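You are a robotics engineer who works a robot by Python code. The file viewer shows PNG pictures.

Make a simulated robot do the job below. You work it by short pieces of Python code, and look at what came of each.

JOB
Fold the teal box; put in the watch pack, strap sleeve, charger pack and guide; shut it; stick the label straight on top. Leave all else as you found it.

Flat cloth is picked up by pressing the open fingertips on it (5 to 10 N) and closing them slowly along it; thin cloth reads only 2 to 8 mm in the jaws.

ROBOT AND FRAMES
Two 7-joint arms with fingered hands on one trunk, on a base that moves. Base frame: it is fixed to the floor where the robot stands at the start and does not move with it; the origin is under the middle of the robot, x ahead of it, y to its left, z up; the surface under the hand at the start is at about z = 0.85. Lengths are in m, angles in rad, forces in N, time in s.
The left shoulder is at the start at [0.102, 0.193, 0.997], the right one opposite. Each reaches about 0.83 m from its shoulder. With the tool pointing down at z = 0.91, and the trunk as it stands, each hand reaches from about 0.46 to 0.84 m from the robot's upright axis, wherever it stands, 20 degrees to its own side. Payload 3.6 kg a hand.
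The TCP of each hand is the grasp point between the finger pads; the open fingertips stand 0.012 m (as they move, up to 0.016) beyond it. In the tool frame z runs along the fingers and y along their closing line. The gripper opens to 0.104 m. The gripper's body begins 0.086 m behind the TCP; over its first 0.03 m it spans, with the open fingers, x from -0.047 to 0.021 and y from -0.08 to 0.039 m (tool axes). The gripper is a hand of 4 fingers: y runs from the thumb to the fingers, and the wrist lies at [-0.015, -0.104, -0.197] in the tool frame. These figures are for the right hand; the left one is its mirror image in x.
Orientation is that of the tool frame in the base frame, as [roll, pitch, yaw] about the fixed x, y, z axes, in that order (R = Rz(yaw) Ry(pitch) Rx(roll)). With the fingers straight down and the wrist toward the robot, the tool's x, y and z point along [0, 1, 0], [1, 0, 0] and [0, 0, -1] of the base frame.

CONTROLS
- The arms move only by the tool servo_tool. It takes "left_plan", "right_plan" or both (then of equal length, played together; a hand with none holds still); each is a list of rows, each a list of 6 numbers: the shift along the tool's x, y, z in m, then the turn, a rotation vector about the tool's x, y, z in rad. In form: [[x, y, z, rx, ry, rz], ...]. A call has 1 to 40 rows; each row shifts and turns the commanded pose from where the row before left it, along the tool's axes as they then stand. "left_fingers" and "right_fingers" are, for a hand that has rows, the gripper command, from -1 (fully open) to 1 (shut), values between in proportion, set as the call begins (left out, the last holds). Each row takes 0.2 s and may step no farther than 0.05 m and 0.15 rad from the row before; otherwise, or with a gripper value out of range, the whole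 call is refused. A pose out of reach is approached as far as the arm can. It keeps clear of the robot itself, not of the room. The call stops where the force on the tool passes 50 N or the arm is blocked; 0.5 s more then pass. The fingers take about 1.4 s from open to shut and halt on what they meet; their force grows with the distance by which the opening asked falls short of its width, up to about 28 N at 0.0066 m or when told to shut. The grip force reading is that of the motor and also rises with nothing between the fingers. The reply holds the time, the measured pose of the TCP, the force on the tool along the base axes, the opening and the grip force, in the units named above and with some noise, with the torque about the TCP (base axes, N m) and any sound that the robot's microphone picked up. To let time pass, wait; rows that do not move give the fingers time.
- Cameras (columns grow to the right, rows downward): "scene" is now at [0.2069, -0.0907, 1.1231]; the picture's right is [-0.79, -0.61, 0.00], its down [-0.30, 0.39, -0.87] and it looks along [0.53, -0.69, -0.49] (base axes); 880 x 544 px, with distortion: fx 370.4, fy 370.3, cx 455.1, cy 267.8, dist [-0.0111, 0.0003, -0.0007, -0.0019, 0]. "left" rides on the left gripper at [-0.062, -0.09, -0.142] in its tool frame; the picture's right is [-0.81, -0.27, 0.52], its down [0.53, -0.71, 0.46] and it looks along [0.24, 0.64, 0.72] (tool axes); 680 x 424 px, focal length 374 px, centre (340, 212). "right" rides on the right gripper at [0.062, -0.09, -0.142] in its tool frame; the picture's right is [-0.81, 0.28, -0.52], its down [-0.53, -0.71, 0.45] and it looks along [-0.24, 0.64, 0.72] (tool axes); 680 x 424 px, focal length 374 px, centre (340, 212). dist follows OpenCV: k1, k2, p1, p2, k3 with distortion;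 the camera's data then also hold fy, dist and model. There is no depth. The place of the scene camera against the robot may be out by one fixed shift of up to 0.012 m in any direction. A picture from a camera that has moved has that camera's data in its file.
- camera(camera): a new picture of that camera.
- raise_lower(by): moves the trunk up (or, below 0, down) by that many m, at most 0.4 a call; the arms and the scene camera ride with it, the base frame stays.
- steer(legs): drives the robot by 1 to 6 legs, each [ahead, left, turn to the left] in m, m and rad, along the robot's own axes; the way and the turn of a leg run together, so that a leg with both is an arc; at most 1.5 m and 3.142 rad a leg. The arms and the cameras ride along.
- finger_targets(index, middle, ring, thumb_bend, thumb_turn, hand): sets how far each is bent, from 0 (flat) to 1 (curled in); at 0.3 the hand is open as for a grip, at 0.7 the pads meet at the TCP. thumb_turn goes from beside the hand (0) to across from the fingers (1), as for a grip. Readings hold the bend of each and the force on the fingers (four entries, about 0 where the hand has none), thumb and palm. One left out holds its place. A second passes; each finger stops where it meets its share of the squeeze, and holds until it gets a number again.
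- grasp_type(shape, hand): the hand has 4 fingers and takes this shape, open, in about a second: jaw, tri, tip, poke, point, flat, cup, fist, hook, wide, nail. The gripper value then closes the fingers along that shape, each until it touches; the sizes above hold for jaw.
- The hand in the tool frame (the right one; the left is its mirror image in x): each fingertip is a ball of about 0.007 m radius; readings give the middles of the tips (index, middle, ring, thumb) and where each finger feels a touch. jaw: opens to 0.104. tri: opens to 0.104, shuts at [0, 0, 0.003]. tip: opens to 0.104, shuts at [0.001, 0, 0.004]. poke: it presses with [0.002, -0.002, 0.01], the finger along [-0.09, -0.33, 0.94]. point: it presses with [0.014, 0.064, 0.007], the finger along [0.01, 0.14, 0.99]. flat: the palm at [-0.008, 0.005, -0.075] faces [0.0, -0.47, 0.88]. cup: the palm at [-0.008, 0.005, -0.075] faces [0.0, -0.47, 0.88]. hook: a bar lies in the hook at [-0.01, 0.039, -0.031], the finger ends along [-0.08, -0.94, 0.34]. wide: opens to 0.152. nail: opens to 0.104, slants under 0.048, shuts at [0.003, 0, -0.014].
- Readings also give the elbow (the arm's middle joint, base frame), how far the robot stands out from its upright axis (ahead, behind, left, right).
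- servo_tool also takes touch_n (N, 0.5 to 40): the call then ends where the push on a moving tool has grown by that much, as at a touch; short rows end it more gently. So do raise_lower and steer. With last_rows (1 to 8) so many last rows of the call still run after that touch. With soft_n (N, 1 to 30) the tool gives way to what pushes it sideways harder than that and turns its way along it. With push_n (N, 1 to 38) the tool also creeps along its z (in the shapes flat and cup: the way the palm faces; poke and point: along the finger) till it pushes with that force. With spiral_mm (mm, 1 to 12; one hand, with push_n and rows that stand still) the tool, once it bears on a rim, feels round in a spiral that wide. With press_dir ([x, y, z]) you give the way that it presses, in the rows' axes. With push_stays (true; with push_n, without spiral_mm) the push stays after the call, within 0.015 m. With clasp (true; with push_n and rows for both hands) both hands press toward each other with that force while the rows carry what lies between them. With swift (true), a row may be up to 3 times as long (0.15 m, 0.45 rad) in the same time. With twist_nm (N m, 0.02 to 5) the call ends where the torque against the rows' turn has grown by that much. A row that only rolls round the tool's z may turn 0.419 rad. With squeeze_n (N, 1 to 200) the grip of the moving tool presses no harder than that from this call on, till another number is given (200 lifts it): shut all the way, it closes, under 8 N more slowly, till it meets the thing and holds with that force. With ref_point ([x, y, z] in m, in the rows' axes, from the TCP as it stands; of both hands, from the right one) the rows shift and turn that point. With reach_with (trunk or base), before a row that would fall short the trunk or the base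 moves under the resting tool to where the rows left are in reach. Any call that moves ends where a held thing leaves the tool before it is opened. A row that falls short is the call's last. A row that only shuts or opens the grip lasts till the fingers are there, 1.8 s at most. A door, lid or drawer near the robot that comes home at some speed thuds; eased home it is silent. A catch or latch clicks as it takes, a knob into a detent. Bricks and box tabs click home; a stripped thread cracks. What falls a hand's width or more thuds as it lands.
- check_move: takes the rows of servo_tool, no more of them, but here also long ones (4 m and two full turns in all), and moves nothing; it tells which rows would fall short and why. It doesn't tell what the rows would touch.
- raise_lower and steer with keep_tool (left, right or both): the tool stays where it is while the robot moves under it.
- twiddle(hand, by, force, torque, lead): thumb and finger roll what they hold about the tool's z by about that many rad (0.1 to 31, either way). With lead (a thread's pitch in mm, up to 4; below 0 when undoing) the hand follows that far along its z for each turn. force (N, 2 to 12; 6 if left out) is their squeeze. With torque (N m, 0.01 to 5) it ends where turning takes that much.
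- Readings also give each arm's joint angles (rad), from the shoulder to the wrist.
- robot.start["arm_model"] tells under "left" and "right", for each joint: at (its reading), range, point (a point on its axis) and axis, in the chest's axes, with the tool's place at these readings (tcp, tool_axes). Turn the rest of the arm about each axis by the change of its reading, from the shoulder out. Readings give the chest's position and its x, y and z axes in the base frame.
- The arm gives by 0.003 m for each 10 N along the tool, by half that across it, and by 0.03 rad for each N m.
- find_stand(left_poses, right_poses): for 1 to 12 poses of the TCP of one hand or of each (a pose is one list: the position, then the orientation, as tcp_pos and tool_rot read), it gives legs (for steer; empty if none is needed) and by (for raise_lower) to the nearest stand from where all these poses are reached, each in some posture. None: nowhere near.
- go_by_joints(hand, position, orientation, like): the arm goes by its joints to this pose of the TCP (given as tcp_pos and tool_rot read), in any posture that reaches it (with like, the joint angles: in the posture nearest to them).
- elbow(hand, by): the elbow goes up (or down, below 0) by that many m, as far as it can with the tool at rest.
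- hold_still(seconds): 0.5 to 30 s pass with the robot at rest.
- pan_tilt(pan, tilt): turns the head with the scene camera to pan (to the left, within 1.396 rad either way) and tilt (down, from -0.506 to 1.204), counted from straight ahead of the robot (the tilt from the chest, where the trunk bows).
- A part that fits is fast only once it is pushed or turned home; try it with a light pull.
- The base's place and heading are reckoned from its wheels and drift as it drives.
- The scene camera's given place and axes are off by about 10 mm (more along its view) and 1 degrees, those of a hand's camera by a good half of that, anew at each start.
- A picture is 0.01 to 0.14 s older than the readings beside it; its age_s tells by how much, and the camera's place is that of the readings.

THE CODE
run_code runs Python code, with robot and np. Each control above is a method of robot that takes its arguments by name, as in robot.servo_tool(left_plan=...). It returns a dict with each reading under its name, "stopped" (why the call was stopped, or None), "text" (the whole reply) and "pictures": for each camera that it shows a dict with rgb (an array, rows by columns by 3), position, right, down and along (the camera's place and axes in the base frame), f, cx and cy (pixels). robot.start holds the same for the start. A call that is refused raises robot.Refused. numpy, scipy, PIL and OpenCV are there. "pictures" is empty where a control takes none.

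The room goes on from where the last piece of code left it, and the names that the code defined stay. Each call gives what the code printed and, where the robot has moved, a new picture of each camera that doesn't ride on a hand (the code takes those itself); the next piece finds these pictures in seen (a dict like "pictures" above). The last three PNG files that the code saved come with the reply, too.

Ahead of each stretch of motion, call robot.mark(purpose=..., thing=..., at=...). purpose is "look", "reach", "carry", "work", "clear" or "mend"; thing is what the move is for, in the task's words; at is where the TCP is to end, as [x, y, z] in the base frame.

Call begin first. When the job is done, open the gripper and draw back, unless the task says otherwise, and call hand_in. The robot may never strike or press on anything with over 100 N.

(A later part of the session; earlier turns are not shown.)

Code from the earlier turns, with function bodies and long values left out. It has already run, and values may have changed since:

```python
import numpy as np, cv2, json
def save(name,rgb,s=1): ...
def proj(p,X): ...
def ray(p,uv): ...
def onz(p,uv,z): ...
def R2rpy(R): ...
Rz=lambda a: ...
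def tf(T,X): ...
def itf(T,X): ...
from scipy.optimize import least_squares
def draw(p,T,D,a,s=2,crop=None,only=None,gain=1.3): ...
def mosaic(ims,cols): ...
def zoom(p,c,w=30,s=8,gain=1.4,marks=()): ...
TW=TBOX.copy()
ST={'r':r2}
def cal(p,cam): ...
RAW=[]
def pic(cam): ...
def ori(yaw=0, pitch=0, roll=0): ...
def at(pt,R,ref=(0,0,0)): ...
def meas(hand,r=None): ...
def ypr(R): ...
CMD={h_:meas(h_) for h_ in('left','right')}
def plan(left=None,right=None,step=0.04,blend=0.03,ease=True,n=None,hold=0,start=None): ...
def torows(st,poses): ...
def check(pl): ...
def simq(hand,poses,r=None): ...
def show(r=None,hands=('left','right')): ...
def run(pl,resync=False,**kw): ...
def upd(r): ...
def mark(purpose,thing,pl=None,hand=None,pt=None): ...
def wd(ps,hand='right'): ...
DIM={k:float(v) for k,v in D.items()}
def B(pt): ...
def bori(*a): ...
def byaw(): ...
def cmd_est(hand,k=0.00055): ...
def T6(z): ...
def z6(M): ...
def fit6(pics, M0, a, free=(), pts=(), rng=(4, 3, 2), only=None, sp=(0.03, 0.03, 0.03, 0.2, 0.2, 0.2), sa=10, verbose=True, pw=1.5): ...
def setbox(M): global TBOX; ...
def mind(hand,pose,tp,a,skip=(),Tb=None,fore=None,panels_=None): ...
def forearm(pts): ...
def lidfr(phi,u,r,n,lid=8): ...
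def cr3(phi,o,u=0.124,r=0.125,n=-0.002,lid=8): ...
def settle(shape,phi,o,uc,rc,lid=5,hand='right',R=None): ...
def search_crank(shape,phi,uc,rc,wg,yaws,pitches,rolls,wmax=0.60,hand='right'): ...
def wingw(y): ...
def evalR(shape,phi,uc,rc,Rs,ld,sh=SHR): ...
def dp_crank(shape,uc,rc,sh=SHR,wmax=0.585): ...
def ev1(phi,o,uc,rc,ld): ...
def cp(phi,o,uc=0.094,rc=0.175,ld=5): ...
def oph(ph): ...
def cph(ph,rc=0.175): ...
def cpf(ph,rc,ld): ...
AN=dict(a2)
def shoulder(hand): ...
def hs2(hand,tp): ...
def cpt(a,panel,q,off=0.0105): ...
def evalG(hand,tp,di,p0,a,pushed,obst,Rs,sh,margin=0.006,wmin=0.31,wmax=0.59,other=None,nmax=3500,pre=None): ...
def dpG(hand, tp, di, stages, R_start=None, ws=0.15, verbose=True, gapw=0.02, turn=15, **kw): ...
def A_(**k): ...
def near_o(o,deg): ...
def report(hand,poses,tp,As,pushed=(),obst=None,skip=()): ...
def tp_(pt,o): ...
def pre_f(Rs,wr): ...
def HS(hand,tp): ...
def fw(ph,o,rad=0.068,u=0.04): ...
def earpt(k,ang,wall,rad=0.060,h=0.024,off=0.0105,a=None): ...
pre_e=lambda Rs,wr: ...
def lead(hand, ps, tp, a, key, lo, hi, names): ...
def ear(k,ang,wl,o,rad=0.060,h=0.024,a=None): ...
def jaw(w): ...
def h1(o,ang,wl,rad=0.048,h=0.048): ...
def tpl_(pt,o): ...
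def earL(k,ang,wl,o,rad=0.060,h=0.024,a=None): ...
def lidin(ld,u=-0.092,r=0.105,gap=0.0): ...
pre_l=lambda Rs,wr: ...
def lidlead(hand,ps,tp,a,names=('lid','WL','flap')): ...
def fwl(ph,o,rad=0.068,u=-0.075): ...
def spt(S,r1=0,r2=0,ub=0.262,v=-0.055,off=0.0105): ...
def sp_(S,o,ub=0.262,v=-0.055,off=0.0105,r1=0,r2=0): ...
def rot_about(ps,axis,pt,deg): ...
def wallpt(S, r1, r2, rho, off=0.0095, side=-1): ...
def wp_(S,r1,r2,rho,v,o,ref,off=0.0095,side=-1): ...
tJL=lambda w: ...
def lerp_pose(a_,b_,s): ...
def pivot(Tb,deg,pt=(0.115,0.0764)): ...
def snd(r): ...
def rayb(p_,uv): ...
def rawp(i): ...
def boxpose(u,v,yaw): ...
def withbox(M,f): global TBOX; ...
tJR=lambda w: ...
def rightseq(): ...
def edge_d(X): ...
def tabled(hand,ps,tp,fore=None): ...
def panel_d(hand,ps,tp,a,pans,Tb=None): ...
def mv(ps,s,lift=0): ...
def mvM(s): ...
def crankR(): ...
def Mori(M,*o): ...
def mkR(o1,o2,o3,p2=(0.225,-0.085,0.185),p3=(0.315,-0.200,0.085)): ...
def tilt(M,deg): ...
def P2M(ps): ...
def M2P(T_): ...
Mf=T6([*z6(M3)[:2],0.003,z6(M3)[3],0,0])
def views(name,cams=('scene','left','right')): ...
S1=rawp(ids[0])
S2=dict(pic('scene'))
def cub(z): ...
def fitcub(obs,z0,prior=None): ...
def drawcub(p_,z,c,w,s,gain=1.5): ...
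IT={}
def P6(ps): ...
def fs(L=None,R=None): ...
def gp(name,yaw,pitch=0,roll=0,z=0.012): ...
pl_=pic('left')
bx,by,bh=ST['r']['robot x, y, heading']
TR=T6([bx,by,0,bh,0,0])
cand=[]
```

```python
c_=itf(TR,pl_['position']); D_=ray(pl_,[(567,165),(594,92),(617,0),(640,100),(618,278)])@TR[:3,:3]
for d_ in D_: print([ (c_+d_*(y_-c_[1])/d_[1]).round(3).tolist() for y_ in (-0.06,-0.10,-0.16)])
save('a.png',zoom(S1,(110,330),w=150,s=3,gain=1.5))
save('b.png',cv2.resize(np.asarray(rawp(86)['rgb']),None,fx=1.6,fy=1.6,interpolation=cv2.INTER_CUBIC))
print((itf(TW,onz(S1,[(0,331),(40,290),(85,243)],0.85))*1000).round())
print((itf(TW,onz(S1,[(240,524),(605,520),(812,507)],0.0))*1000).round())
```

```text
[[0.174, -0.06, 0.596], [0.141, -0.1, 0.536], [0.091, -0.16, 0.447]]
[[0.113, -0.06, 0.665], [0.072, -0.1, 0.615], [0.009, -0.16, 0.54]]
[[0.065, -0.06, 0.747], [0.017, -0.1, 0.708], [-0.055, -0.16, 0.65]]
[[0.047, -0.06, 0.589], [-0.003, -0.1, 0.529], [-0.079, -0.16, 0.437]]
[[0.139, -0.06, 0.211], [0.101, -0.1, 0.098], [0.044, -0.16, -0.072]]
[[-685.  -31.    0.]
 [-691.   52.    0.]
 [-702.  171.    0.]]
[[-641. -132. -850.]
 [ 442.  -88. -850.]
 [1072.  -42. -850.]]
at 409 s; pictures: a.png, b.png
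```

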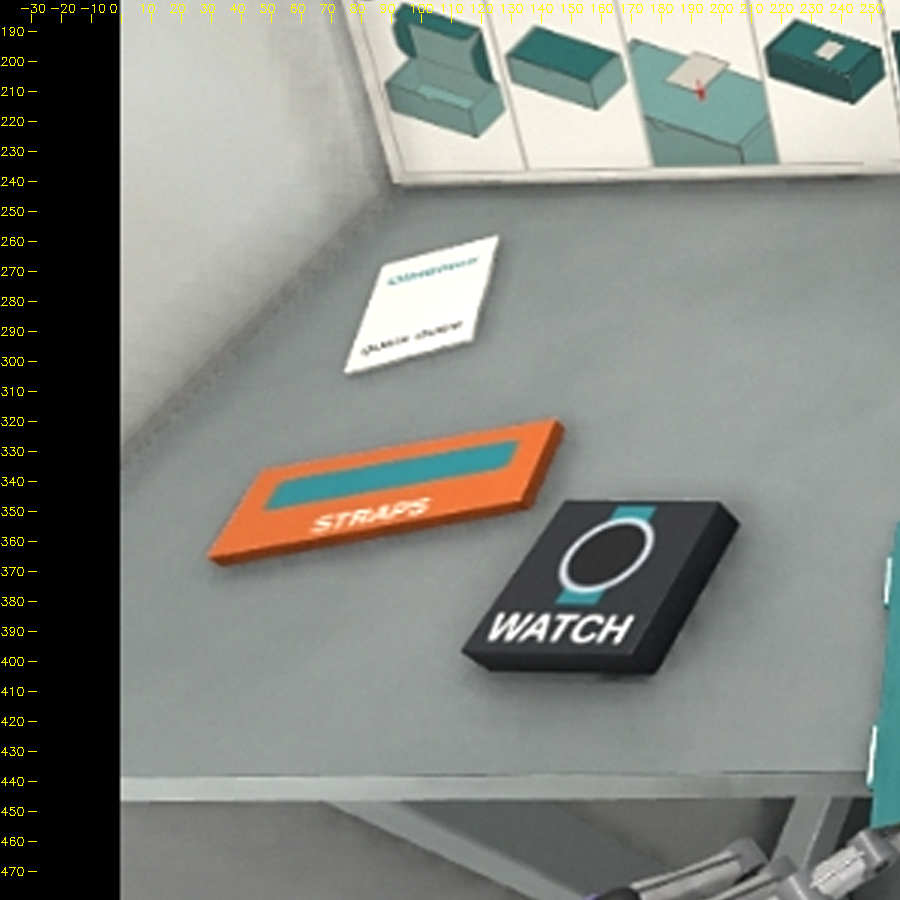

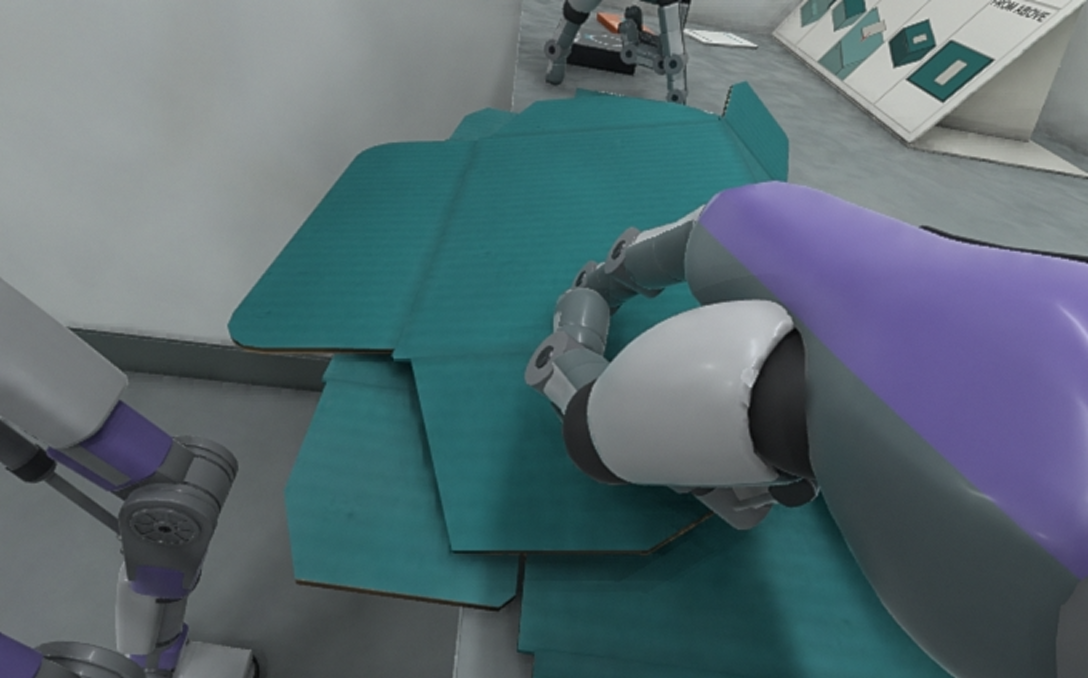

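```python
def reach(hand,poses,shift=(0,0,0),via=None):
    ps=[(a_-np.array(shift),b_) for a_,b_ in poses]
    rows=torows(CMD[hand],([via] if via else [])+ps)
    t=robot.check_move(**{hand+'_plan':rows})['text'].split('\n'); t=[x for x in t if 'fingertips' not in x]
    return ' | '.join(t), wd(ps,hand)
def up(ps,h=0.12): return (ps[0]+[0,0,h],ps[1])
for fwd,lat,bv in [(0.20,0.0,0.13),(0.18,0.03,0.12)]:
    sh=Rz(np.radians(3))@np.array([lat,fwd,0]); print('stand',fwd,lat)
    Mb_=boxpose(0.03,bv,3)
    bp=lambda q,yaw,pitch=0,roll=0:(tf(Mb_,q),ori(yaw+3,pitch,roll))
    vL=up(CMD['left'],0.1); vR=up(CMD['right'],0.1)
    for nme,h,ps in [('watch0','left',[up(gp('watch',1)),gp('watch',1)]),('watch-89','left',[up(gp('watch',-89)),gp('watch',-89)]),
        ('watch put','left',[up(bp((-0.056,0,0.012),0)),bp((-0.056,0,0.012),0)]),
        ('strap','left',[up(gp('strap',15)),gp('strap',15)]),('strap put','left',[up(bp((0.038,0,0.01),-90,5)),bp((0.038,0,0.01),-90,5)]),
        ('guide26','left',[up(gp('guide',26)),gp('guide',26)]),
        ('charger','right',[up(gp('charger',-26)),gp('charger',-26)]),('charger put','right',[up(bp((-0.056,0,0.03),0)),bp((-0.056,0,0.03),0)]),('charger put R','right',[up(bp((0.056,0,0.03),0)),bp((0.056,0,0.03),0)])]:
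        print('  ',nme,reach(h,ps,sh,vL if h=='left' else vR))
```

```text
stand 0.2 0.0
   watch0 ('left hand would fall short: row 2 (row 2: joint 4 at its end (1 is at the shoulder); short by 0.055 m and 0.279 rad; another posture of the arm reaches the last pose; with reach_with the robot looks for a place from which the rows are in reach)', array([0.232, 0.277]))
   watch-89 ('every row is in reach', array([0.362, 0.393]))
   watch put ('every row is in reach', array([0.322, 0.355]))
   strap ('every row is in reach', array([0.356, 0.387]))
   strap put ('every row is in reach', array([0.428, 0.456]))
   guide26 ('every row is in reach', array([0.465, 0.489]))
   charger ('every row is in reach', array([0.52 , 0.542]))
   charger put ('every row is in reach', array([0.349, 0.374]))
   charger put R ('every row is in reach', array([0.297, 0.326]))
stand 0.18 0.03
   watch0 ('every row is in reach', array([0.266, 0.307]))
   watch-89 ('every row is in reach', array([0.398, 0.426]))
   watch put ('every row is in reach', array([0.318, 0.352]))
   strap ('every row is in reach', array([0.391, 0.42 ]))
   strap put ('every row is in reach', array([0.429, 0.457]))
   guide26 ('every row is in reach', array([0.501, 0.523]))
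   charger ('every row is in reach', array([0.531, 0.553]))
   charger put ('every row is in reach', array([0.375, 0.399]))
   charger put R ('every row is in reach', array([0.317, 0.345]))
at 409 s; pictures: scene
```

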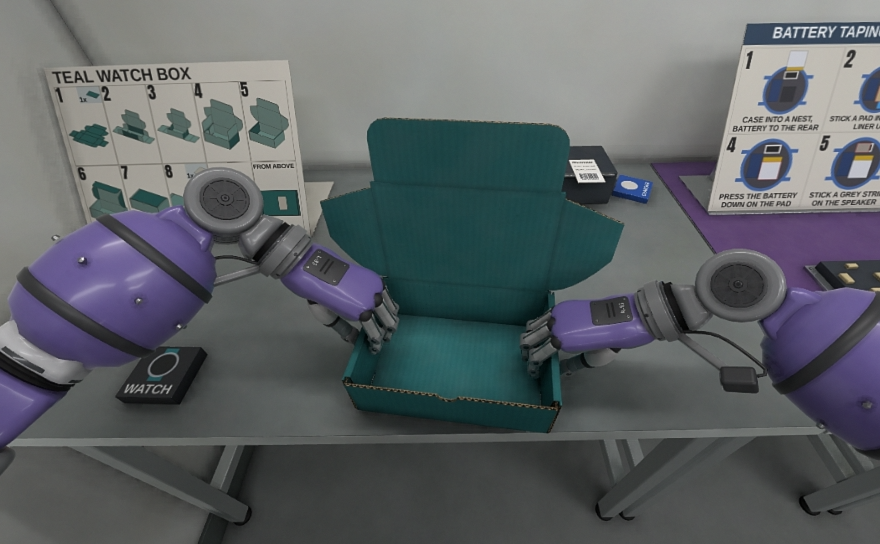

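```python
def fitcard(p_,uv,z0):
    def C(z):
        R=Rz(z[2]); o=np.array([z[0],z[1],0.002]); a_=R@[z[3],0,0]; b_=R@[0,z[4]*np.sin(z[5]),z[4]*np.cos(z[5])]
        return np.array([o,o+a_,o+a_+b_,o+b_])
    so=least_squares(lambda z:(proj(p_,tf(TW,C(z)))-np.array(uv)).ravel(),z0); print(so.x.round(3),np.sqrt(np.mean(so.fun**2)).round(2)); return C(so.x)
save('a.png',mosaic([zoom(S2,(60,80),w=30,s=7,gain=1),zoom(S2,(285,70),w=30,s=7,gain=1),zoom(rawp(0),(305,228),w=30,s=7,gain=1),zoom(S2,(720,205),w=30,s=7,gain=1),zoom(S2,(750,35),w=30,s=7,gain=1)],3))
CARD=fitcard(S1,[(91.5,241),(311,237.5),(287,59),(43,67.5)],[-0.69,0.18,0.05,0.42,0.3,0.4]); print((CARD*1000).round())
print((itf(TW,onz(S2,[(710,212),(879,212)],0.852))*1000).round())
```

```text
[-0.688  0.174  0.043  0.42   0.302  0.525] 0.52
[[-688.  174.    2.]
 [-269.  192.    2.]
 [-275.  343.  263.]
 [-695.  325.  263.]]
[[509. 279.   2.]
 [844. 283.   2.]]
at 409 s; pictures: a.png
```

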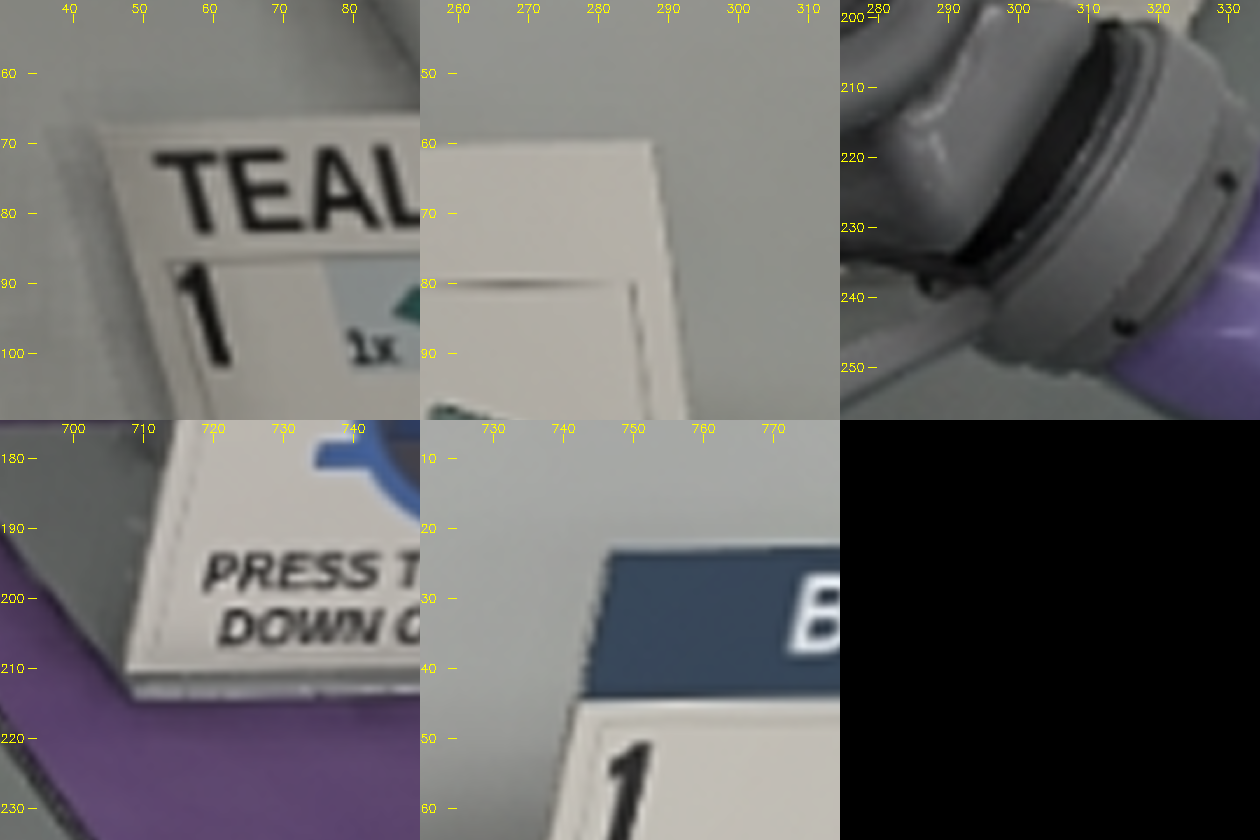

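```python
p=pic('scene')
M3,aa3=fit6([p],Mf,AN,free=('Bk','lid'),rng=(5,3,2),sa=3,sp=(.03,.03,.001,.2,.005,.005))
Mf=T6([*z6(M3)[:2],0.003,z6(M3)[3],0,0]); setbox(Mf)
cen=Mf[:3,3].copy(); dy=2.6-np.degrees(z6(Mf)[3]); print(dy)
CMD['right']=cmd_est('right',0.00048)
def tgt(h,s,lift): q=rot_about(meas(h),(0,0,1),cen,dy*s); return (q[0]+[0,0,lift],q[1])
pl={}
for h in ('left','right'):
    z0=tgt(h,0,0.002)
    pl[h]=[lerp_pose(CMD[h],z0,0.55),z0]+[tgt(h,s,0.004) for s in (0.12,0.38,0.68,0.9,1.0)]
check(pl)
mark('carry','teal box: to its packing place',pt=pl['left'][-1][0]+Rz(np.radians(3))@[0.03,0.18,0])
r=run(pl); show(r); print(snd(r))
def resync_base(r0,r1):
    # carry the commanded poses along with the base
    b0=r0['robot x, y, heading']; b1=r1['robot x, y, heading']
    D=np.linalg.inv(TW)@T6([b1[0],b1[1],0,b1[2],0,0])@np.linalg.inv(T6([b0[0],b0[1],0,b0[2],0,0]))@TW
    for h in CMD: CMD[h]=M2P(D@P2M(CMD[h]))
    return D
if r['stopped'] is None and abs(r['left_ft_force'][2])<5 and abs(r['right_ft_force'][2])<5:
    r0=r; r=upd(robot.steer(legs=[[0.18,-0.03,0.0]])); D=resync_base(r0,r); show(r); print(snd(r), r['robot x, y, heading'])
    Mn=D@P2M(rot_about(M2P(Mf),(0,0,1),cen,dy))
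    p=pic('scene')
    M3,aa3=fit6([p],Mn,AN,free=('Bk','lid'),rng=(10,6,3,2),sa=3,sp=(.03,.03,.01,.2,.05,.05))
    save('a.png',draw(p,TW@M3,DIM,aa3,s=1.6))
```

```text
base at [ 18.7 -68.6   1.7] yaw,roll,pitch [-5.6 -0.1 -0. ] {'Bk': 89.6, 'lid': -2.4} n [74] rms 0.51
8.229460709177927
left 7 every row is in reach | left fingertips at the last pose, as now bent (base frame): [[0.536, -0.268, 0.903], [0.541, -0.285, 0.903], [0.544, -0.299, 0.906], [0.554, -0.268, 0.902]]
right 7 every row is in reach | right fingertips at the last pose, as now bent (base frame): [[0.337, -0.337, 0.873], [0.342, -0.353, 0.873], [0.344, -0.369, 0.876], [0.316, -0.348, 0.868]]
t 410.5 stopped: None {'left_touch': [[-0.0049, 0.0039, 0.0034], [0.0118, 0.0017, 0.0033], [0.0265, -0.0003, -0.0004], [-0.0012, -0.0056, 0.0028]], 'right_touch': [[0.0098, 0.0274, -0.0536], None, [-0.0282, 0.0153, -0.0012], [-0.0003, 0.0044, 0.0031]], "left joints allow a turn about the tool's z of": [2.443, -2.269], "right joints allow a turn about the tool's z of": [2.443, -2.443]}
  left tcp [-94.5 -88.1  56.4] cmd err [ 0.8 -1.8 -0.1] ypr [-96.1   8.6   0.5] F [2.3 0.2 1. ] gap 0.004 ff [15.3, 8.4, 3.5, 0.0, 24.8, 0.1] bend [0.7, 0.7, 0.71, 0.66, 1.0]
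     tips [[-86.5, -94.0, 54.2], [-86.8, -77.3, 53.5], [-86.2, -61.6, 57.5], [-103.8, -89.5, 52.6]] elbow [-374. -307.  191.] q [ 1.11  0.76 -0.75  1.75  1.69 -1.36 -1.07]
  right tcp [144.1 -69.2  21.2] cmd err [ 3.1 -2.7 -1.4] ypr [92.8 14.   0.3] F [-2.7 -2.   1.4] gap 0.0141 ff [6.5, 0.1, 1.6, 0.0, 6.0, 0.0] bend [0.61, 0.6, 0.6, 0.73, 1.0]
     tips [[124.1, -76.2, 23.5], [122.8, -59.5, 23.1], [123.1, -42.4, 25.7], [144.3, -69.0, 19.0]] elbow [ 435. -300.  185.] q [ 0.96  0.83 -0.69  1.69  1.75 -1.2  -1.15]
[]
t 412.3 stopped: None {'left_touch': [[-0.005, 0.0029, 0.0035], [0.0119, 0.0019, 0.0037], [0.0275, -0.0004, -0.0003], [-0.0013, -0.0061, 0.0027]], 'right_touch': [[0.0105, 0.0266, -0.0541], None, [-0.0273, 0.0151, -0.0003], [0.001, 0.0046, 0.0028]]}
  left tcp [-72.4  89.2  55.6] cmd err [ 0.8  2.7 -0.9] ypr [-96.4   8.6   0.1] F [ 1.7 -0.2  0.9] gap 0.0042 ff [15.0, 8.3, 3.2, 0.0, 25.0, 0.0] bend [0.7, 0.7, 0.71, 0.66, 1.0]
     tips [[-65.0, 84.3, 54.4], [-64.7, 99.3, 53.7], [-63.5, 116.4, 56.3], [-81.7, 87.8, 51.8]] elbow [-348. -131.  193.] q [ 1.11  0.76 -0.75  1.74  1.69 -1.37 -1.07]
  right tcp [166.4 109.3  20.3] cmd err [ 3.2  2.8 -2.3] ypr [92.5 14.1  0.5] F [-1.2 -1.1  2.3] gap 0.0142 ff [7.0, 0.2, 1.5, 0.0, 6.5, 0.0] bend [0.61, 0.6, 0.6, 0.72, 1.0]
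     tips [[145.7, 102.4, 23.0], [145.2, 119.2, 22.2], [144.7, 136.8, 25.3], [166.6, 109.5, 18.1]] elbow [ 458. -121.  184.] q [ 0.96  0.83 -0.69  1.69  1.75 -1.2  -1.15]
[] [0.3342, -0.0683, -1.274]
base at [ 42.3 107.1   0.8] yaw,roll,pitch [2.7 0.4 1.3] {'Bk': 88.4, 'lid': -1.8} n [91] rms 0.41
at 412 s; pictures: scene, a.png
```

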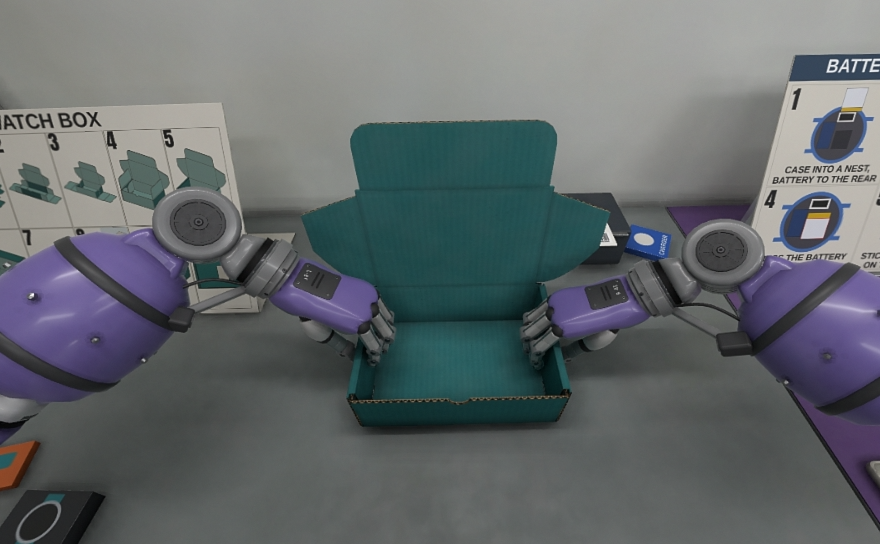

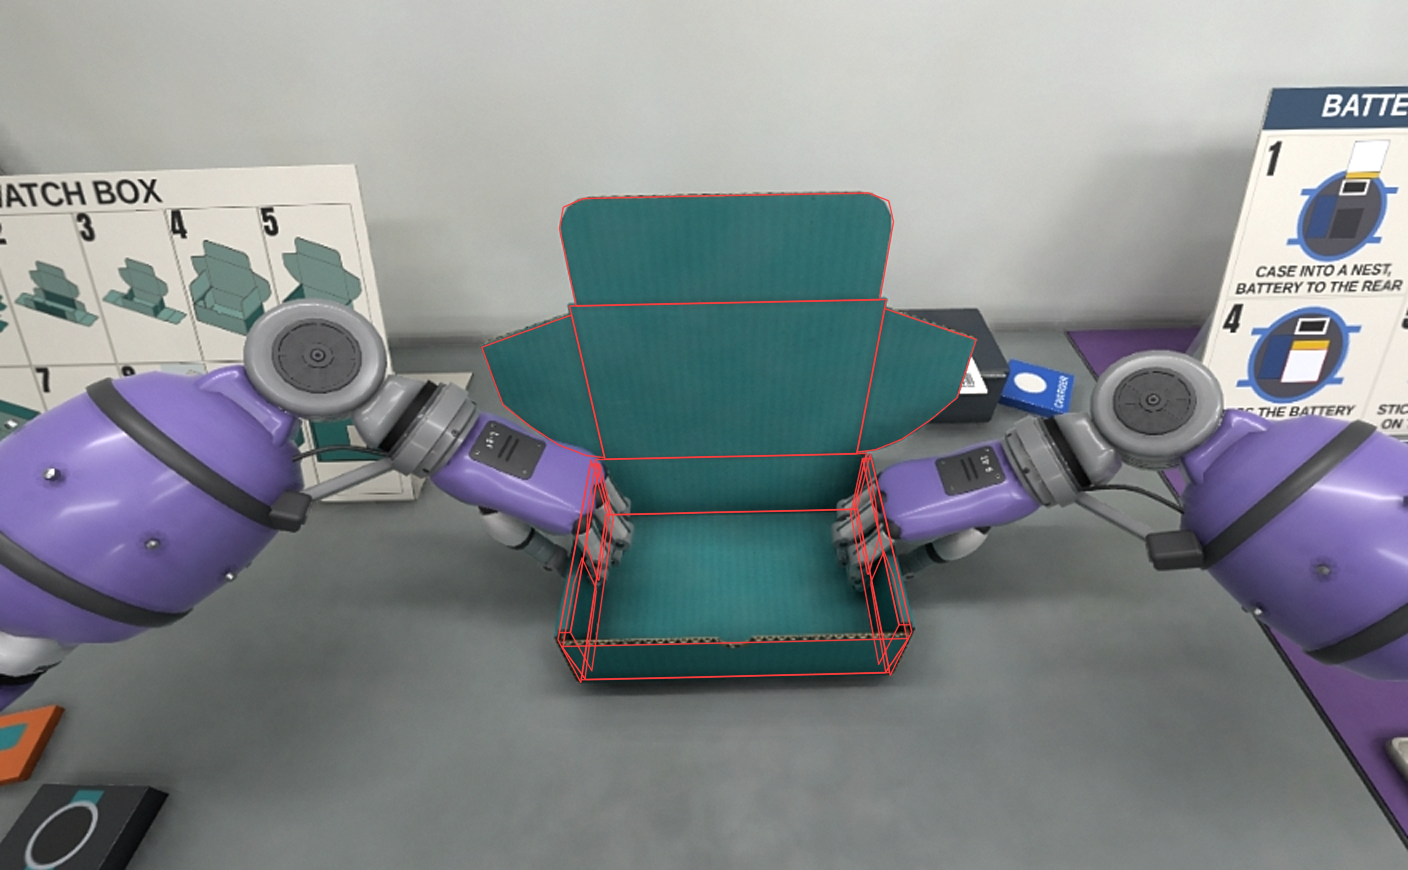

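```python
def avgpic(cam,n=5):
    ps=[pic(cam) for _ in range(n)]; q=dict(ps[-1]); q['rgb']=np.mean([np.asarray(x['rgb']).astype(float) for x in ps],0); return q
S3=avgpic('scene')
save('a.png',mosaic([drawcub(S3,IT['watch'],(60,500),55,6,2.2),drawcub(S3,IT['charger'],(645,240),33,10,1.6)],2))
print(ST['r']['robot x, y, heading'], robot.camera(camera='scene')['pictures']['scene']['position'], S3['position'])
```

```text
[0.3342, -0.0683, -1.274] [ 0.3875 -0.238   1.3168] [ 0.3824 -0.2486  1.3058]
at 412 s; pictures: a.png
```

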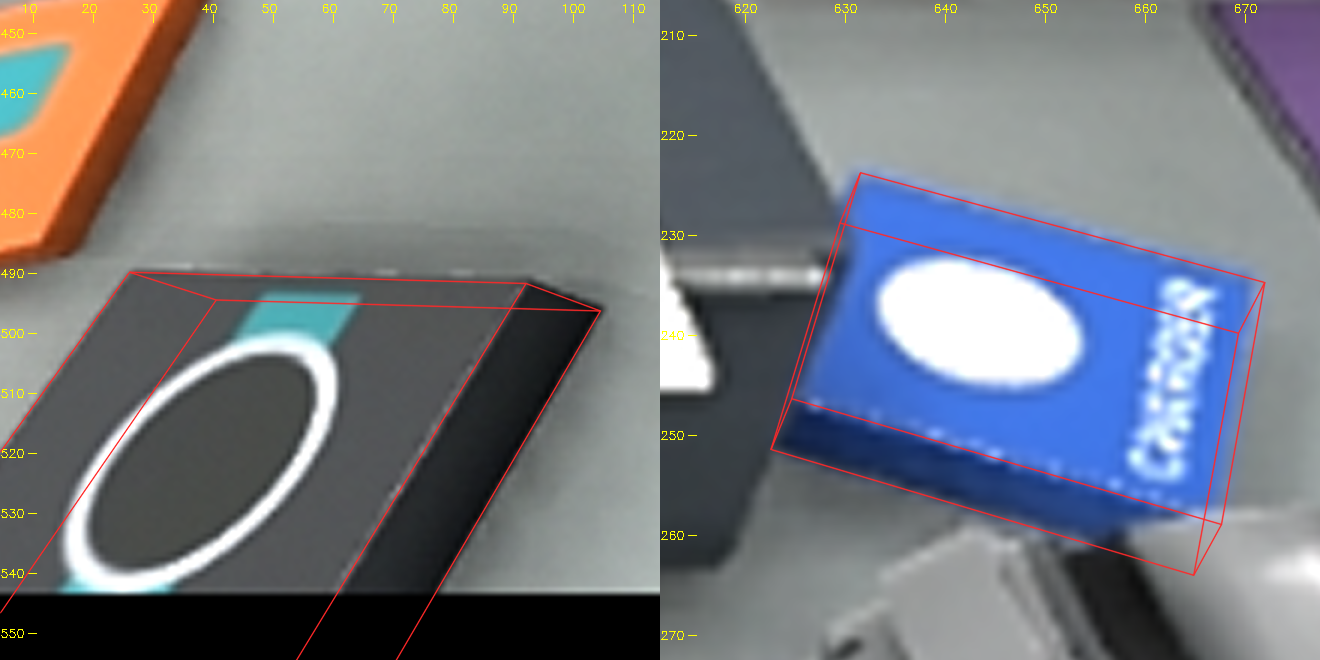

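```python
Mf=T6([*z6(M3)[:2],0.003,z6(M3)[3],0,0]); setbox(Mf); AN.update(Bk=89.5,lid=-2.5)
def cubd(z,X):
    Y=(X-[z[0],z[1],z[5]/2])@Rz(z[2]); q=np.abs(Y)-np.array(z[3:6])/2
    return np.linalg.norm(np.maximum(q,0),axis=1)+np.minimum(q.max(1),0)
def rectd(C,X):
    a_=C[1]-C[0]; b_=C[3]-C[0]; s=np.clip((X-C[0])@a_/(a_@a_),0,1); t=np.clip((X-C[0])@b_/(b_@b_),0,1)
    return np.linalg.norm(X-C[0]-s[:,None]*a_-t[:,None]*b_,axis=1)
CARD2=np.array([[0.509,0.279,0],[0.93,0.284,0],[0.93,0.43,0.27],[0.509,0.43,0.27]])
LBL=np.array([[0.232,0.275,0.071],[0.284,0.278,0.071],[0.281,0.362,0.071],[0.230,0.361,0.071]])
def envd(hand,ps,tp,pts=None,skip=()):
    C,Rr,N=HS(hand,tp); X=C@ps[1].T+ps[0]
    if pts is not None:
        f_=forearm(pts); X=np.r_[X,f_[0]]; Rr=np.r_[Rr,f_[1]]; N=np.r_[N,['fore']*len(f_[1])]
    D={'card':rectd(CARD,X),'card2':rectd(CARD2,X),'label':rectd(LBL,X),'wallL':X[:,0]+0.686+0.05*X[:,1],'wallB':0.455-X[:,1]}
    for k,z in IT.items(): D[k]=cubd(z,X)
    best=(9,'')
    for k,d in D.items():
        if k in skip: continue
        d=d-Rr; i=d.argmin()
        if d[i]<best[0]: best=(d[i],str(N[i])+':'+k)
    return float(round(best[0]*1000)),best[1]
def audit(hand,rows,tp,a=None,skip=(),every=1):
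    qs=simq(hand,rows)
    for i,(ps,(q,e,pts)) in enumerate(zip(rows,qs)):
        if i%every and i!=len(rows)-1: continue
        t_=tp(i) if callable(tp) else tp
        m_=mind(hand,ps,t_,a or AN,fore=forearm(pts))
        print(' ',i,(ps[0]*1000).round(),ypr(ps[1]).round(),(float(m_[0]),m_[1]),envd(hand,ps,t_,pts,skip),np.round(q,1),round(e,3))
for h in CMD: CMD[h]=(CMD[h][0]+[0.0,0.0045,0],CMD[h][1])
gW=at((*IT['watch'][:2],0.018),ori(np.degrees(IT['watch'][2])),(0.005,0,0))
gC=at((*IT['charger'][:2],0.017),ori(np.degrees(IT['charger'][2])),(-0.005,0,0))
l0,r0_=CMD['left'],CMD['right']
wL=[(l0[0]+[0,0,0.045],l0[1]),(np.array([-0.125,0.055,0.125]),ori(-80,8)),(np.array([-0.30,-0.06,0.10]),ori(-20,2)),up(gW,0.035),gW]
wR=[(r0_[0]+[0,0,0.078],ori(92,11)),(np.array([0.235,0.095,0.135]),ori(70,10)),(np.array([0.350,0.215,0.130]),ori(15,6)),(np.array([0.378,0.335,0.095]),ori(-22,1)),up(gC,0.035),gC]
pl=plan(left=wL,right=wR,step=0.042,blend=0.025)
for h in pl: pl[h]=[CMD[h]]+pl[h]
check(pl)
audit('left',pl['left'],lambda i:tJL(min(0.09,0.009+0.012*i)),every=2); audit('right',pl['right'],lambda i:jaw(min(0.086,0.009+0.012*i)))
```

```text
left 23 every row is in reach | left fingertips at the last pose, as now bent (base frame): [[0.811, -0.205, 0.866], [0.825, -0.2, 0.867], [0.841, -0.195, 0.87], [0.808, -0.188, 0.868]]
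right 23 every row is in reach | right fingertips at the last pose, as now bent (base frame): [[0.194, -0.836, 0.862], [0.177, -0.832, 0.862], [0.161, -0.829, 0.865], [0.193, -0.813, 0.863]]
  0 [-73.  91.  56.] [-96.   9.   0.] (-4.8, 'index_tip:R2L') (120.0, 'fore:watch') [ 1.1  0.8 -0.7  1.8  1.7 -1.4 -1.1] 0.0
  2 [-73.  91.  88.] [-95.   9.   0.] (8.5, 'index_tip:R2L') (131.0, 'fore:watch') [ 1.1  0.8 -0.7  1.8  1.7 -1.4 -1. ] 0.0
  4 [-105.   69.  116.] [-86.   8.   0.] (26.1, 'index_tip:R1L') (154.0, 'fore:watch') [ 1.1  1.  -0.6  2.   1.7 -1.3 -0.8] 0.0
  6 [-139.   46.  123.] [-75.   8.  -0.] (38.0, 'index_tip:R1L') (188.0, 'fore:watch') [ 0.9  1.2 -0.5  2.1  1.8 -1.1 -0.7] 0.0
  8 [-171.   25.  118.] [-64.   6.  -1.] (52.7, 'index_tip:SL') (158.0, 'thumb_tip:watch') [ 0.7  1.4 -0.5  2.2  1.8 -0.9 -0.6] 0.0
  10 [-202.    4.  114.] [-54.   5.  -1.] (80.7, 'index_tip:SL') (127.0, 'thumb_tip:watch') [ 0.6  1.8 -0.5  2.3  1.9 -0.5 -0.6] 0.0
  12 [-234.  -17.  109.] [-43.   4.  -1.] (95.0, 'thumb_tip:table') (103.0, 'thumb_tip:watch') [ 0.6  2.  -0.7  2.4  1.9 -0.2 -0.5] 0.0
  14 [-265.  -37.  105.] [-32.   3.  -0.] (91.6, 'thumb_tip:table') (86.0, 'thumb_tip:watch') [ 0.6  2.1 -0.9  2.4  1.9 -0.  -0.5] 0.0
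  16 [-297.  -58.  100.] [-21.   2.  -0.] (87.6, 'thumb_tip:table') (72.0, 'thumb_tip:watch') [ 0.5  2.3 -1.   2.4  2.   0.2 -0.4] 0.0
  18 [-334.  -78.   78.] [-10.   1.  -0.] (66.5, 'thumb_tip:table') (48.0, 'thumb_tip:watch') [ 0.4  2.3 -1.1  2.4  2.1  0.3 -0.4] 0.0
  20 [-371.  -98.   49.] [ 0.  0. -0.] (37.9, 'middle_tip:table') (23.0, 'index_tip:watch') [ 0.4  2.2 -1.2  2.3  2.2  0.4 -0.4] 0.0
  22 [-373.  -99.   18.] [1. 0. 0.] (6.5, 'index_tip:table') (6.0, 'index_tip:watch') [ 0.3  2.1 -1.1  2.3  2.2  0.5 -0.5] 0.0
  0 [163. 111.  23.] [93. 14. -0.] (-9.0, 'index:R2R') (128.0, 'flange:label') [ 1.   0.8 -0.7  1.7  1.8 -1.2 -1.2] 0.0
  1 [163. 111.  35.] [93. 14. -0.] (-2.7, 'index:R2R') (134.0, 'palm:label') [ 1.   0.8 -0.7  1.7  1.7 -1.2 -1.1] 0.0
  2 [163. 111.  63.] [92. 13. -0.] (3.1, 'middle_tip:R2R') (149.0, 'palm:label') [ 1.   0.9 -0.7  1.8  1.7 -1.2 -1. ] 0.0
  3 [168. 110. 102.] [90. 11.  0.] (17.2, 'middle_tip:R1R') (162.0, 'thumb:label') [ 1.1  0.9 -0.7  1.8  1.7 -1.3 -0.9] 0.0
  4 [191. 105. 114.] [83. 11.  0.] (25.7, 'middle_tip:R1R') (158.0, 'ring_tip:label') [ 1.   1.  -0.6  1.9  1.7 -1.2 -0.8] 0.0
  5 [214. 100. 125.] [76. 10.  0.] (39.0, 'index_tip:R1R') (153.0, 'ring_tip:label') [ 1.   1.1 -0.6  2.   1.7 -1.1 -0.7] 0.0
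  6 [236.  97. 134.] [69. 10.  0.] (43.4, 'ring:WR') (149.0, 'ring_tip:label') [ 0.9  1.2 -0.5  2.1  1.7 -1.  -0.6] 0.0
  7 [251. 112. 134.] [62. 10.  0.] (25.0, 'ring:WR') (129.0, 'ring_tip:label') [ 0.9  1.3 -0.5  2.1  1.7 -1.  -0.5] 0.0
  8 [266. 127. 134.] [55.  9.  0.] (21.3, 'ring:WR') (113.0, 'ring_tip:label') [ 0.9  1.3 -0.5  2.   1.6 -0.9 -0.4] 0.0
  9 [280. 142. 133.] [48.  8.  0.] (26.5, 'index_tip:WR') (99.0, 'ring_tip:label') [ 0.9  1.3 -0.5  2.   1.5 -0.9 -0.3] 0.0
  10 [295. 158. 132.] [41.  8.  0.] (36.9, 'index_tip:WR') (86.0, 'ring_tip:label') [ 0.9  1.3 -0.5  2.   1.4 -0.9 -0.1] 0.0
  11 [310. 173. 132.] [34.  7.  0.] (57.1, 'index_tip:WR') (77.0, 'ring_tip:label') [ 0.9  1.3 -0.5  2.   1.3 -0.9  0. ] 0.0
  12 [324. 188. 131.] [27.  7.  0.] (79.7, 'index:WR') (71.0, 'middle_tip:label') [ 1.   1.2 -0.5  2.   1.2 -1.   0.1] 0.0
  13 [339. 203. 130.] [20.  6.  0.] (100.4, 'palm:WR') (67.0, 'index_tip:label') [ 1.   1.2 -0.5  1.9  1.1 -1.   0.3] 0.0
  14 [351. 221. 128.] [13.  6.  0.] (112.7, 'thumb_tip:table') (67.0, 'index_tip:disp') [ 1.   1.2 -0.6  1.9  1.  -1.1  0.4] 0.0
  15 [357. 243. 122.] [6. 5. 0.] (107.0, 'thumb_tip:table') (55.0, 'index_tip:disp') [ 1.1  1.1 -0.6  1.8  0.9 -1.1  0.5] 0.0
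  16 [362. 266. 115.] [-1.  4.  0.] (87.2, 'camera:WR') (53.0, 'index_tip:disp') [ 1.2  1.  -0.6  1.7  0.8 -1.2  0.5] 0.0
  17 [367. 288. 109.] [-8.  3.  0.] (72.3, 'camera:WR') (58.0, 'index_tip:disp') [ 1.2  0.9 -0.6  1.6  0.7 -1.3  0.6] 0.0
  18 [372. 311. 102.] [-15.   2.   0.] (69.6, 'camera:WR') (63.0, 'thumb_tip:disp') [ 1.3  0.8 -0.7  1.5  0.6 -1.3  0.7] 0.0
  19 [377. 334.  93.] [-22.   1.   0.] (80.9, 'camera:WR') (45.0, 'thumb_tip:disp') [ 1.3  0.7 -0.7  1.3  0.6 -1.3  0.7] 0.0
  20 [373. 354.  57.] [-25.   0.   0.] (46.1, 'middle_tip:table') (26.0, 'thumb:disp') [ 1.4  0.6 -0.7  1.1  0.5 -1.2  0.8] 0.0
  21 [372. 357.  29.] [-26.   0.   0.] (17.8, 'middle_tip:table') (12.0, 'index_tip:charger') [ 1.4  0.6 -0.7  1.   0.5 -1.2  0.8] 0.0
  22 [372. 357.  17.] [-26.   0.   0.] (5.5, 'index_tip:table') (7.0, 'middle_tip:charger') [ 1.3  0.6 -0.7  1.   0.5 -1.1  0.8] 0.0
at 412 s; pictures: scene
```

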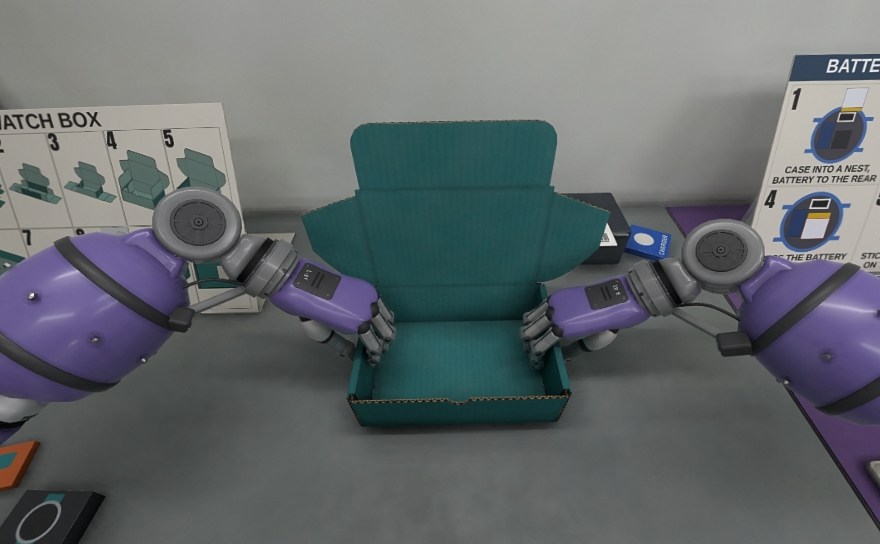

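```python
yb=np.degrees(z6(Mf)[3])
gW=at((*IT['watch'][:2],0.018),ori(np.degrees(IT['watch'][2])-90),(0.005,0,0))
wL=[(l0[0]+[0,0,0.045],l0[1]),(np.array([-0.135,0.050,0.122]),ori(-93,6)),(np.array([-0.325,-0.072,0.090]),ori(-89,1)),up(gW,0.030),gW]
pl=plan(left=wL,right=wR,step=0.042,blend=0.025)
for h in pl: pl[h]=[CMD[h]]+pl[h]
check(pl)
audit('left',pl['left'],lambda i:tJL(min(0.09,0.009+0.012*i)),every=3)
pW=at(B((-0.054,-0.001,0.0185)),bori(0),(0.005,0,0))
wPW=[up(gW,0.05),(np.array([-0.25,0.01,0.125]),ori(-58)),(np.array([-0.10,0.085,0.130]),ori(-16)),up(pW,0.085),pW]
gS=at((*IT['strap'][:2],0.015),ori(np.degrees(IT['strap'][2])),(0.005,0,0))
wGS=[up(pW,0.09),(np.array([-0.15,0.085,0.125]),ori(4)),(np.array([-0.36,0.045,0.11]),ori(10)),up(gS,0.04),gS]
pS=at(B((0.038,0.002,0.016)),bori(-90),(0.005,0,0))
wPS=[up(gS,0.05),(np.array([-0.33,0.02,0.12]),ori(-20)),(np.array([-0.10,0.075,0.135]),ori(-62)),up(pS,0.095),pS]
rows=pl['left']; st=gW
for w in (wPW,wGS,wPS):
    rr_=plan(left=w,step=0.042,blend=0.025,start={'left':st})['left']; rows=rows+rr_; st=w[-1]
qs=simq('left',rows)
for i in range(len(pl['left']),len(rows),3):
    q,e,pts=qs[i]; m_=mind('left',rows[i],tJL(0.074 if i<60 else 0.05),AN,fore=forearm(pts))
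    print(i,(rows[i][0]*1000).round(),ypr(rows[i][1]).round(),(float(m_[0]),m_[1]),envd('left',rows[i],tJL(0.074),pts,('watch','strap')),np.round(q,1),round(e,3),(pts[3]*1000).round())
for nm,ps,w in (('watch',pW,0.074),('watch open',pW,0.088),('strap',pS,0.05),('strap open',pS,0.062)):
    print(nm,[ (k,panel_d('left',ps,tJL(w),AN,(k,))[:2]) for k in ('F','Bk','lid','R2L','R1L','R2R','R1R','WL')])
```

```text
left 23 every row is in reach | left fingertips at the last pose, as now bent (base frame): [[0.808, -0.189, 0.866], [0.814, -0.203, 0.866], [0.819, -0.219, 0.869], [0.826, -0.186, 0.868]]
right 23 every row is in reach | right fingertips at the last pose, as now bent (base frame): [[0.194, -0.836, 0.862], [0.177, -0.832, 0.862], [0.161, -0.829, 0.865], [0.193, -0.813, 0.863]]
  0 [-73.  91.  56.] [-96.   9.   0.] (-4.8, 'index_tip:R2L') (120.0, 'fore:watch') [ 1.1  0.8 -0.7  1.8  1.7 -1.4 -1.1] 0.0
  3 [-77.  88. 100.] [-95.   9.   0.] (18.2, 'index_tip:R1L') (136.0, 'fore:watch') [ 1.2  0.8 -0.7  1.8  1.7 -1.4 -1. ] 0.0
  6 [-130.   53.  120.] [-93.   6.   0.] (30.8, 'middle_tip:R1L') (165.0, 'fore:watch') [ 1.1  1.  -0.6  2.   1.8 -1.4 -1. ] 0.0
  9 [-186.   17.  113.] [-92.   5.  -0.] (59.5, 'middle_tip:SL') (149.0, 'thumb_tip:watch') [ 0.9  1.2 -0.5  2.   1.9 -1.3 -1.1] 0.0
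  12 [-242.  -19.  104.] [-91.   3.  -0.] (90.5, 'thumb_tip:table') (94.0, 'thumb_tip:watch') [ 0.7  1.5 -0.5  2.   2.1 -1.2 -1.4] 0.0
  15 [-298.  -55.   95.] [-90.   2.  -0.] (82.5, 'thumb_tip:table') (64.0, 'thumb_tip:watch') [ 0.6  1.8 -0.7  2.   2.4 -1.  -1.7] 0.0
  18 [-350.  -87.   70.] [-89.   0.   0.] (59.2, 'index_tip:table') (40.0, 'thumb_tip:watch') [ 0.7  1.9 -0.9  1.9  2.5 -1.  -2. ] 0.0
  21 [-377. -104.   25.] [-89.   0.   0.] (13.2, 'index_tip:table') (8.0, 'middle_tip:watch') [ 0.6  1.8 -1.   1.8  2.5 -1.  -2.1] 0.0
  22 [-377. -104.   18.] [-89.   0.   0.] (6.5, 'index_tip:table') (6.0, 'index_tip:watch') [ 0.6  1.8 -1.   1.8  2.5 -1.  -2.1] 0.0
23 [-377. -104.   30.] [-89.   0.   0.] (18.9, 'index_tip:table') (133.0, 'fore:wallL') [ 0.6  1.8 -1.   1.8  2.5 -1.  -2.1] 0.0 [-445. -299.  425.]
26 [-323.  -55.   92.] [-76.   0.   0.] (81.0, 'index_tip:table') (170.0, 'fore:wallL') [ 0.6  1.9 -0.8  2.   2.5 -0.8 -1.7] 0.0 [-437. -301.  458.]
29 [-238.   16.  125.] [-54.   0.   0.] (113.9, 'index_tip:table') (172.0, 'ring_tip:card') [ 0.2  2.  -0.3  2.2  2.3 -0.4 -0.9] 0.0 [-425. -252.  486.]
32 [-161.   54.  128.] [-33.   0.   0.] (57.6, 'ring:WL') (168.0, 'ring_tip:card') [-0.1  2.6 -0.   2.4  2.7  0.2 -0.6] 0.0 [-319. -142.  575.]
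35 [-80.  89. 124.] [-12.   0.   0.] (24.0, 'ring:WL') (196.0, 'ring_tip:card') [-0.3  2.6  0.1  2.4  2.9  0.5 -0.5] 0.07 [-317. -103.  545.]
38 [ -7. 104.  60.] [3. 0. 0.] (15.0, 'ring:lid') (235.0, 'ring:card') [-0.8  2.6  0.4  2.3  2.9  0.9 -0.4] 0.123 [-315.  -39.  439.]
41 [ -7. 104.  31.] [3. 0. 0.] (14.2, 'ring:Bk') (230.0, 'ring:card') [-0.9  2.6  0.4  2.2  2.9  0.9 -0.5] 0.118 [-314.  -30.  401.]
44 [-46.  99. 113.] [3. 0. 0.] (20.1, 'middle_tip:R1L') (210.0, 'ring_tip:card') [-0.4  2.6  0.2  2.4  2.9  0.7 -0.3] 0.112 [-317.  -81.  519.]
47 [-170.   81.  124.] [5. 0. 0.] (50.6, 'index:WL') (131.0, 'ring_tip:card') [-0.2  2.6 -0.1  2.4  2.9  0.5 -0.3] 0.06 [-322. -130.  564.]
50 [-293.   58.  115.] [8. 0. 0.] (103.3, 'index_tip:table') (123.0, 'index_tip:card') [-0.1  2.6 -0.4  2.3  2.9  0.4 -0.3] 0.012 [-327. -155.  578.]
53 [-407.   17.   93.] [12.  0.  0.] (81.7, 'index_tip:table') (134.0, 'ring_tip:guide') [ 0.1  2.3 -0.7  2.2  2.7  0.3 -0.4] 0.0 [-382. -217.  549.]
56 [-509.  -45.   55.] [15.  0.  0.] (43.6, 'index_tip:table') (67.0, 'ring_tip:guide') [ 0.6  2.  -1.2  1.9  2.4  0.  -0.4] 0.0 [-428. -315.  480.]
59 [-515.  -48.   27.] [15.  0.  0.] (15.6, 'index_tip:table') (52.0, 'ring_tip:guide') [ 0.7  2.  -1.2  1.8  2.3  0.  -0.4] 0.0 [-437. -313.  457.]
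62 [-446.  -23.   85.] [2. 0. 0.] (73.8, 'index_tip:table') (108.0, 'ring_tip:guide') [ 0.6  2.1 -1.   2.   2.3 -0.  -0.5] 0.0 [-419. -312.  502.]
65 [-337.   17.  118.] [-19.   0.   0.] (106.3, 'index_tip:table') (154.0, 'ring_tip:card') [ 0.4  2.2 -0.7  2.2  2.2 -0.1 -0.5] 0.0 [-408. -275.  524.]
68 [-223.   46.  127.] [-40.   0.   0.] (100.9, 'ring:WL') (147.0, 'ring_tip:card') [ 0.1  2.2 -0.2  2.3  2.2 -0.1 -0.5] 0.0 [-393. -208.  529.]
71 [-108.   73.  134.] [-60.   0.   0.] (39.3, 'index_tip:R1L') (215.0, 'thumb_tip:card') [-0.3  2.3  0.4  2.2  2.2 -0.2 -0.5] 0.0 [-363. -127.  514.]
74 [ 10.  94. 120.] [-77.   0.   0.] (45.5, 'palm:lid') (226.0, 'ring_tip:disp') [-0.7  2.6  0.8  2.   2.1 -0.4 -0.5] 0.0 [-305.  -43.  469.]
77 [ 80. 106.  56.] [-87.   0.   0.] (14.0, 'ring:R2R') (161.0, 'ring:label') [-1.1  2.6  1.2  1.9  1.8 -0.6 -0.5] 0.03 [-301.  -19.  358.]
watch [('F', (np.float64(17.9), 'thumb')), ('Bk', (np.float64(14.1), 'ring')), ('lid', (np.float64(24.0), 'ring')), ('R2L', (np.float64(18.9), 'ring')), ('R1L', (np.float64(21.2), 'palm')), ('R2R', (np.float64(108.3), 'camera')), ('R1R', (np.float64(108.4), 'camera')), ('WL', (np.float64(34.8), 'ring'))]
watch open [('F', (np.float64(15.7), 'thumb')), ('Bk', (np.float64(11.2), 'ring')), ('lid', (np.float64(21.6), 'ring')), ('R2L', (np.float64(19.0), 'ring')), ('R1L', (np.float64(21.2), 'palm')), ('R2R', (np.float64(108.3), 'camera')), ('R1R', (np.float64(108.4), 'camera')), ('WL', (np.float64(33.3), 'ring'))]
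strap [('F', (np.float64(59.7), 'palm')), ('Bk', (np.float64(37.6), 'palm')), ('lid', (np.float64(19.9), 'wrist')), ('R2L', (np.float64(77.7), 'camera')), ('R1L', (np.float64(76.6), 'camera')), ('R2R', (np.float64(12.4), 'ring')), ('R1R', (np.float64(24.1), 'middle')), ('WL', (np.float64(30.7), 'wrist'))]
strap open [('F', (np.float64(59.7), 'palm')), ('Bk', (np.float64(37.6), 'palm')), ('lid', (np.float64(19.9), 'wrist')), ('R2L', (np.float64(77.7), 'camera')), ('R1L', (np.float64(76.6), 'camera')), ('R2R', (np.float64(9.0), 'ring')), ('R1R', (np.float64(22.1), 'ring')), ('WL', (np.float64(30.7), 'wrist'))]
at 412 s; pictures: scene
```

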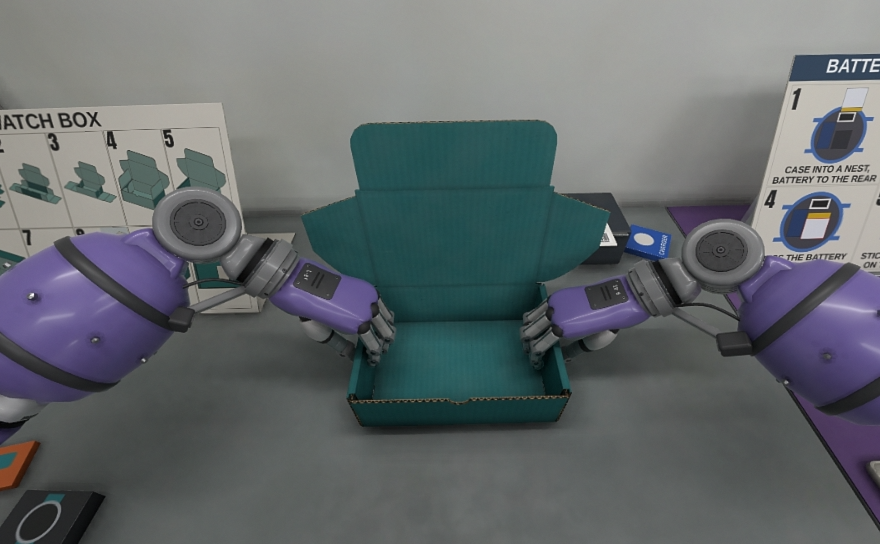

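```python
chain=wL+wPW+wGS+wPS
t=robot.check_move(left_plan=torows(CMD['left'],chain))['text']; print(len(chain),t)
```

```text
20 every row is in reach
left fingertips at the last pose, as now bent (base frame): [[0.409, -0.497, 0.861], [0.415, -0.511, 0.861], [0.421, -0.527, 0.864], [0.427, -0.494, 0.862]]
at 412 s; pictures: scene
```

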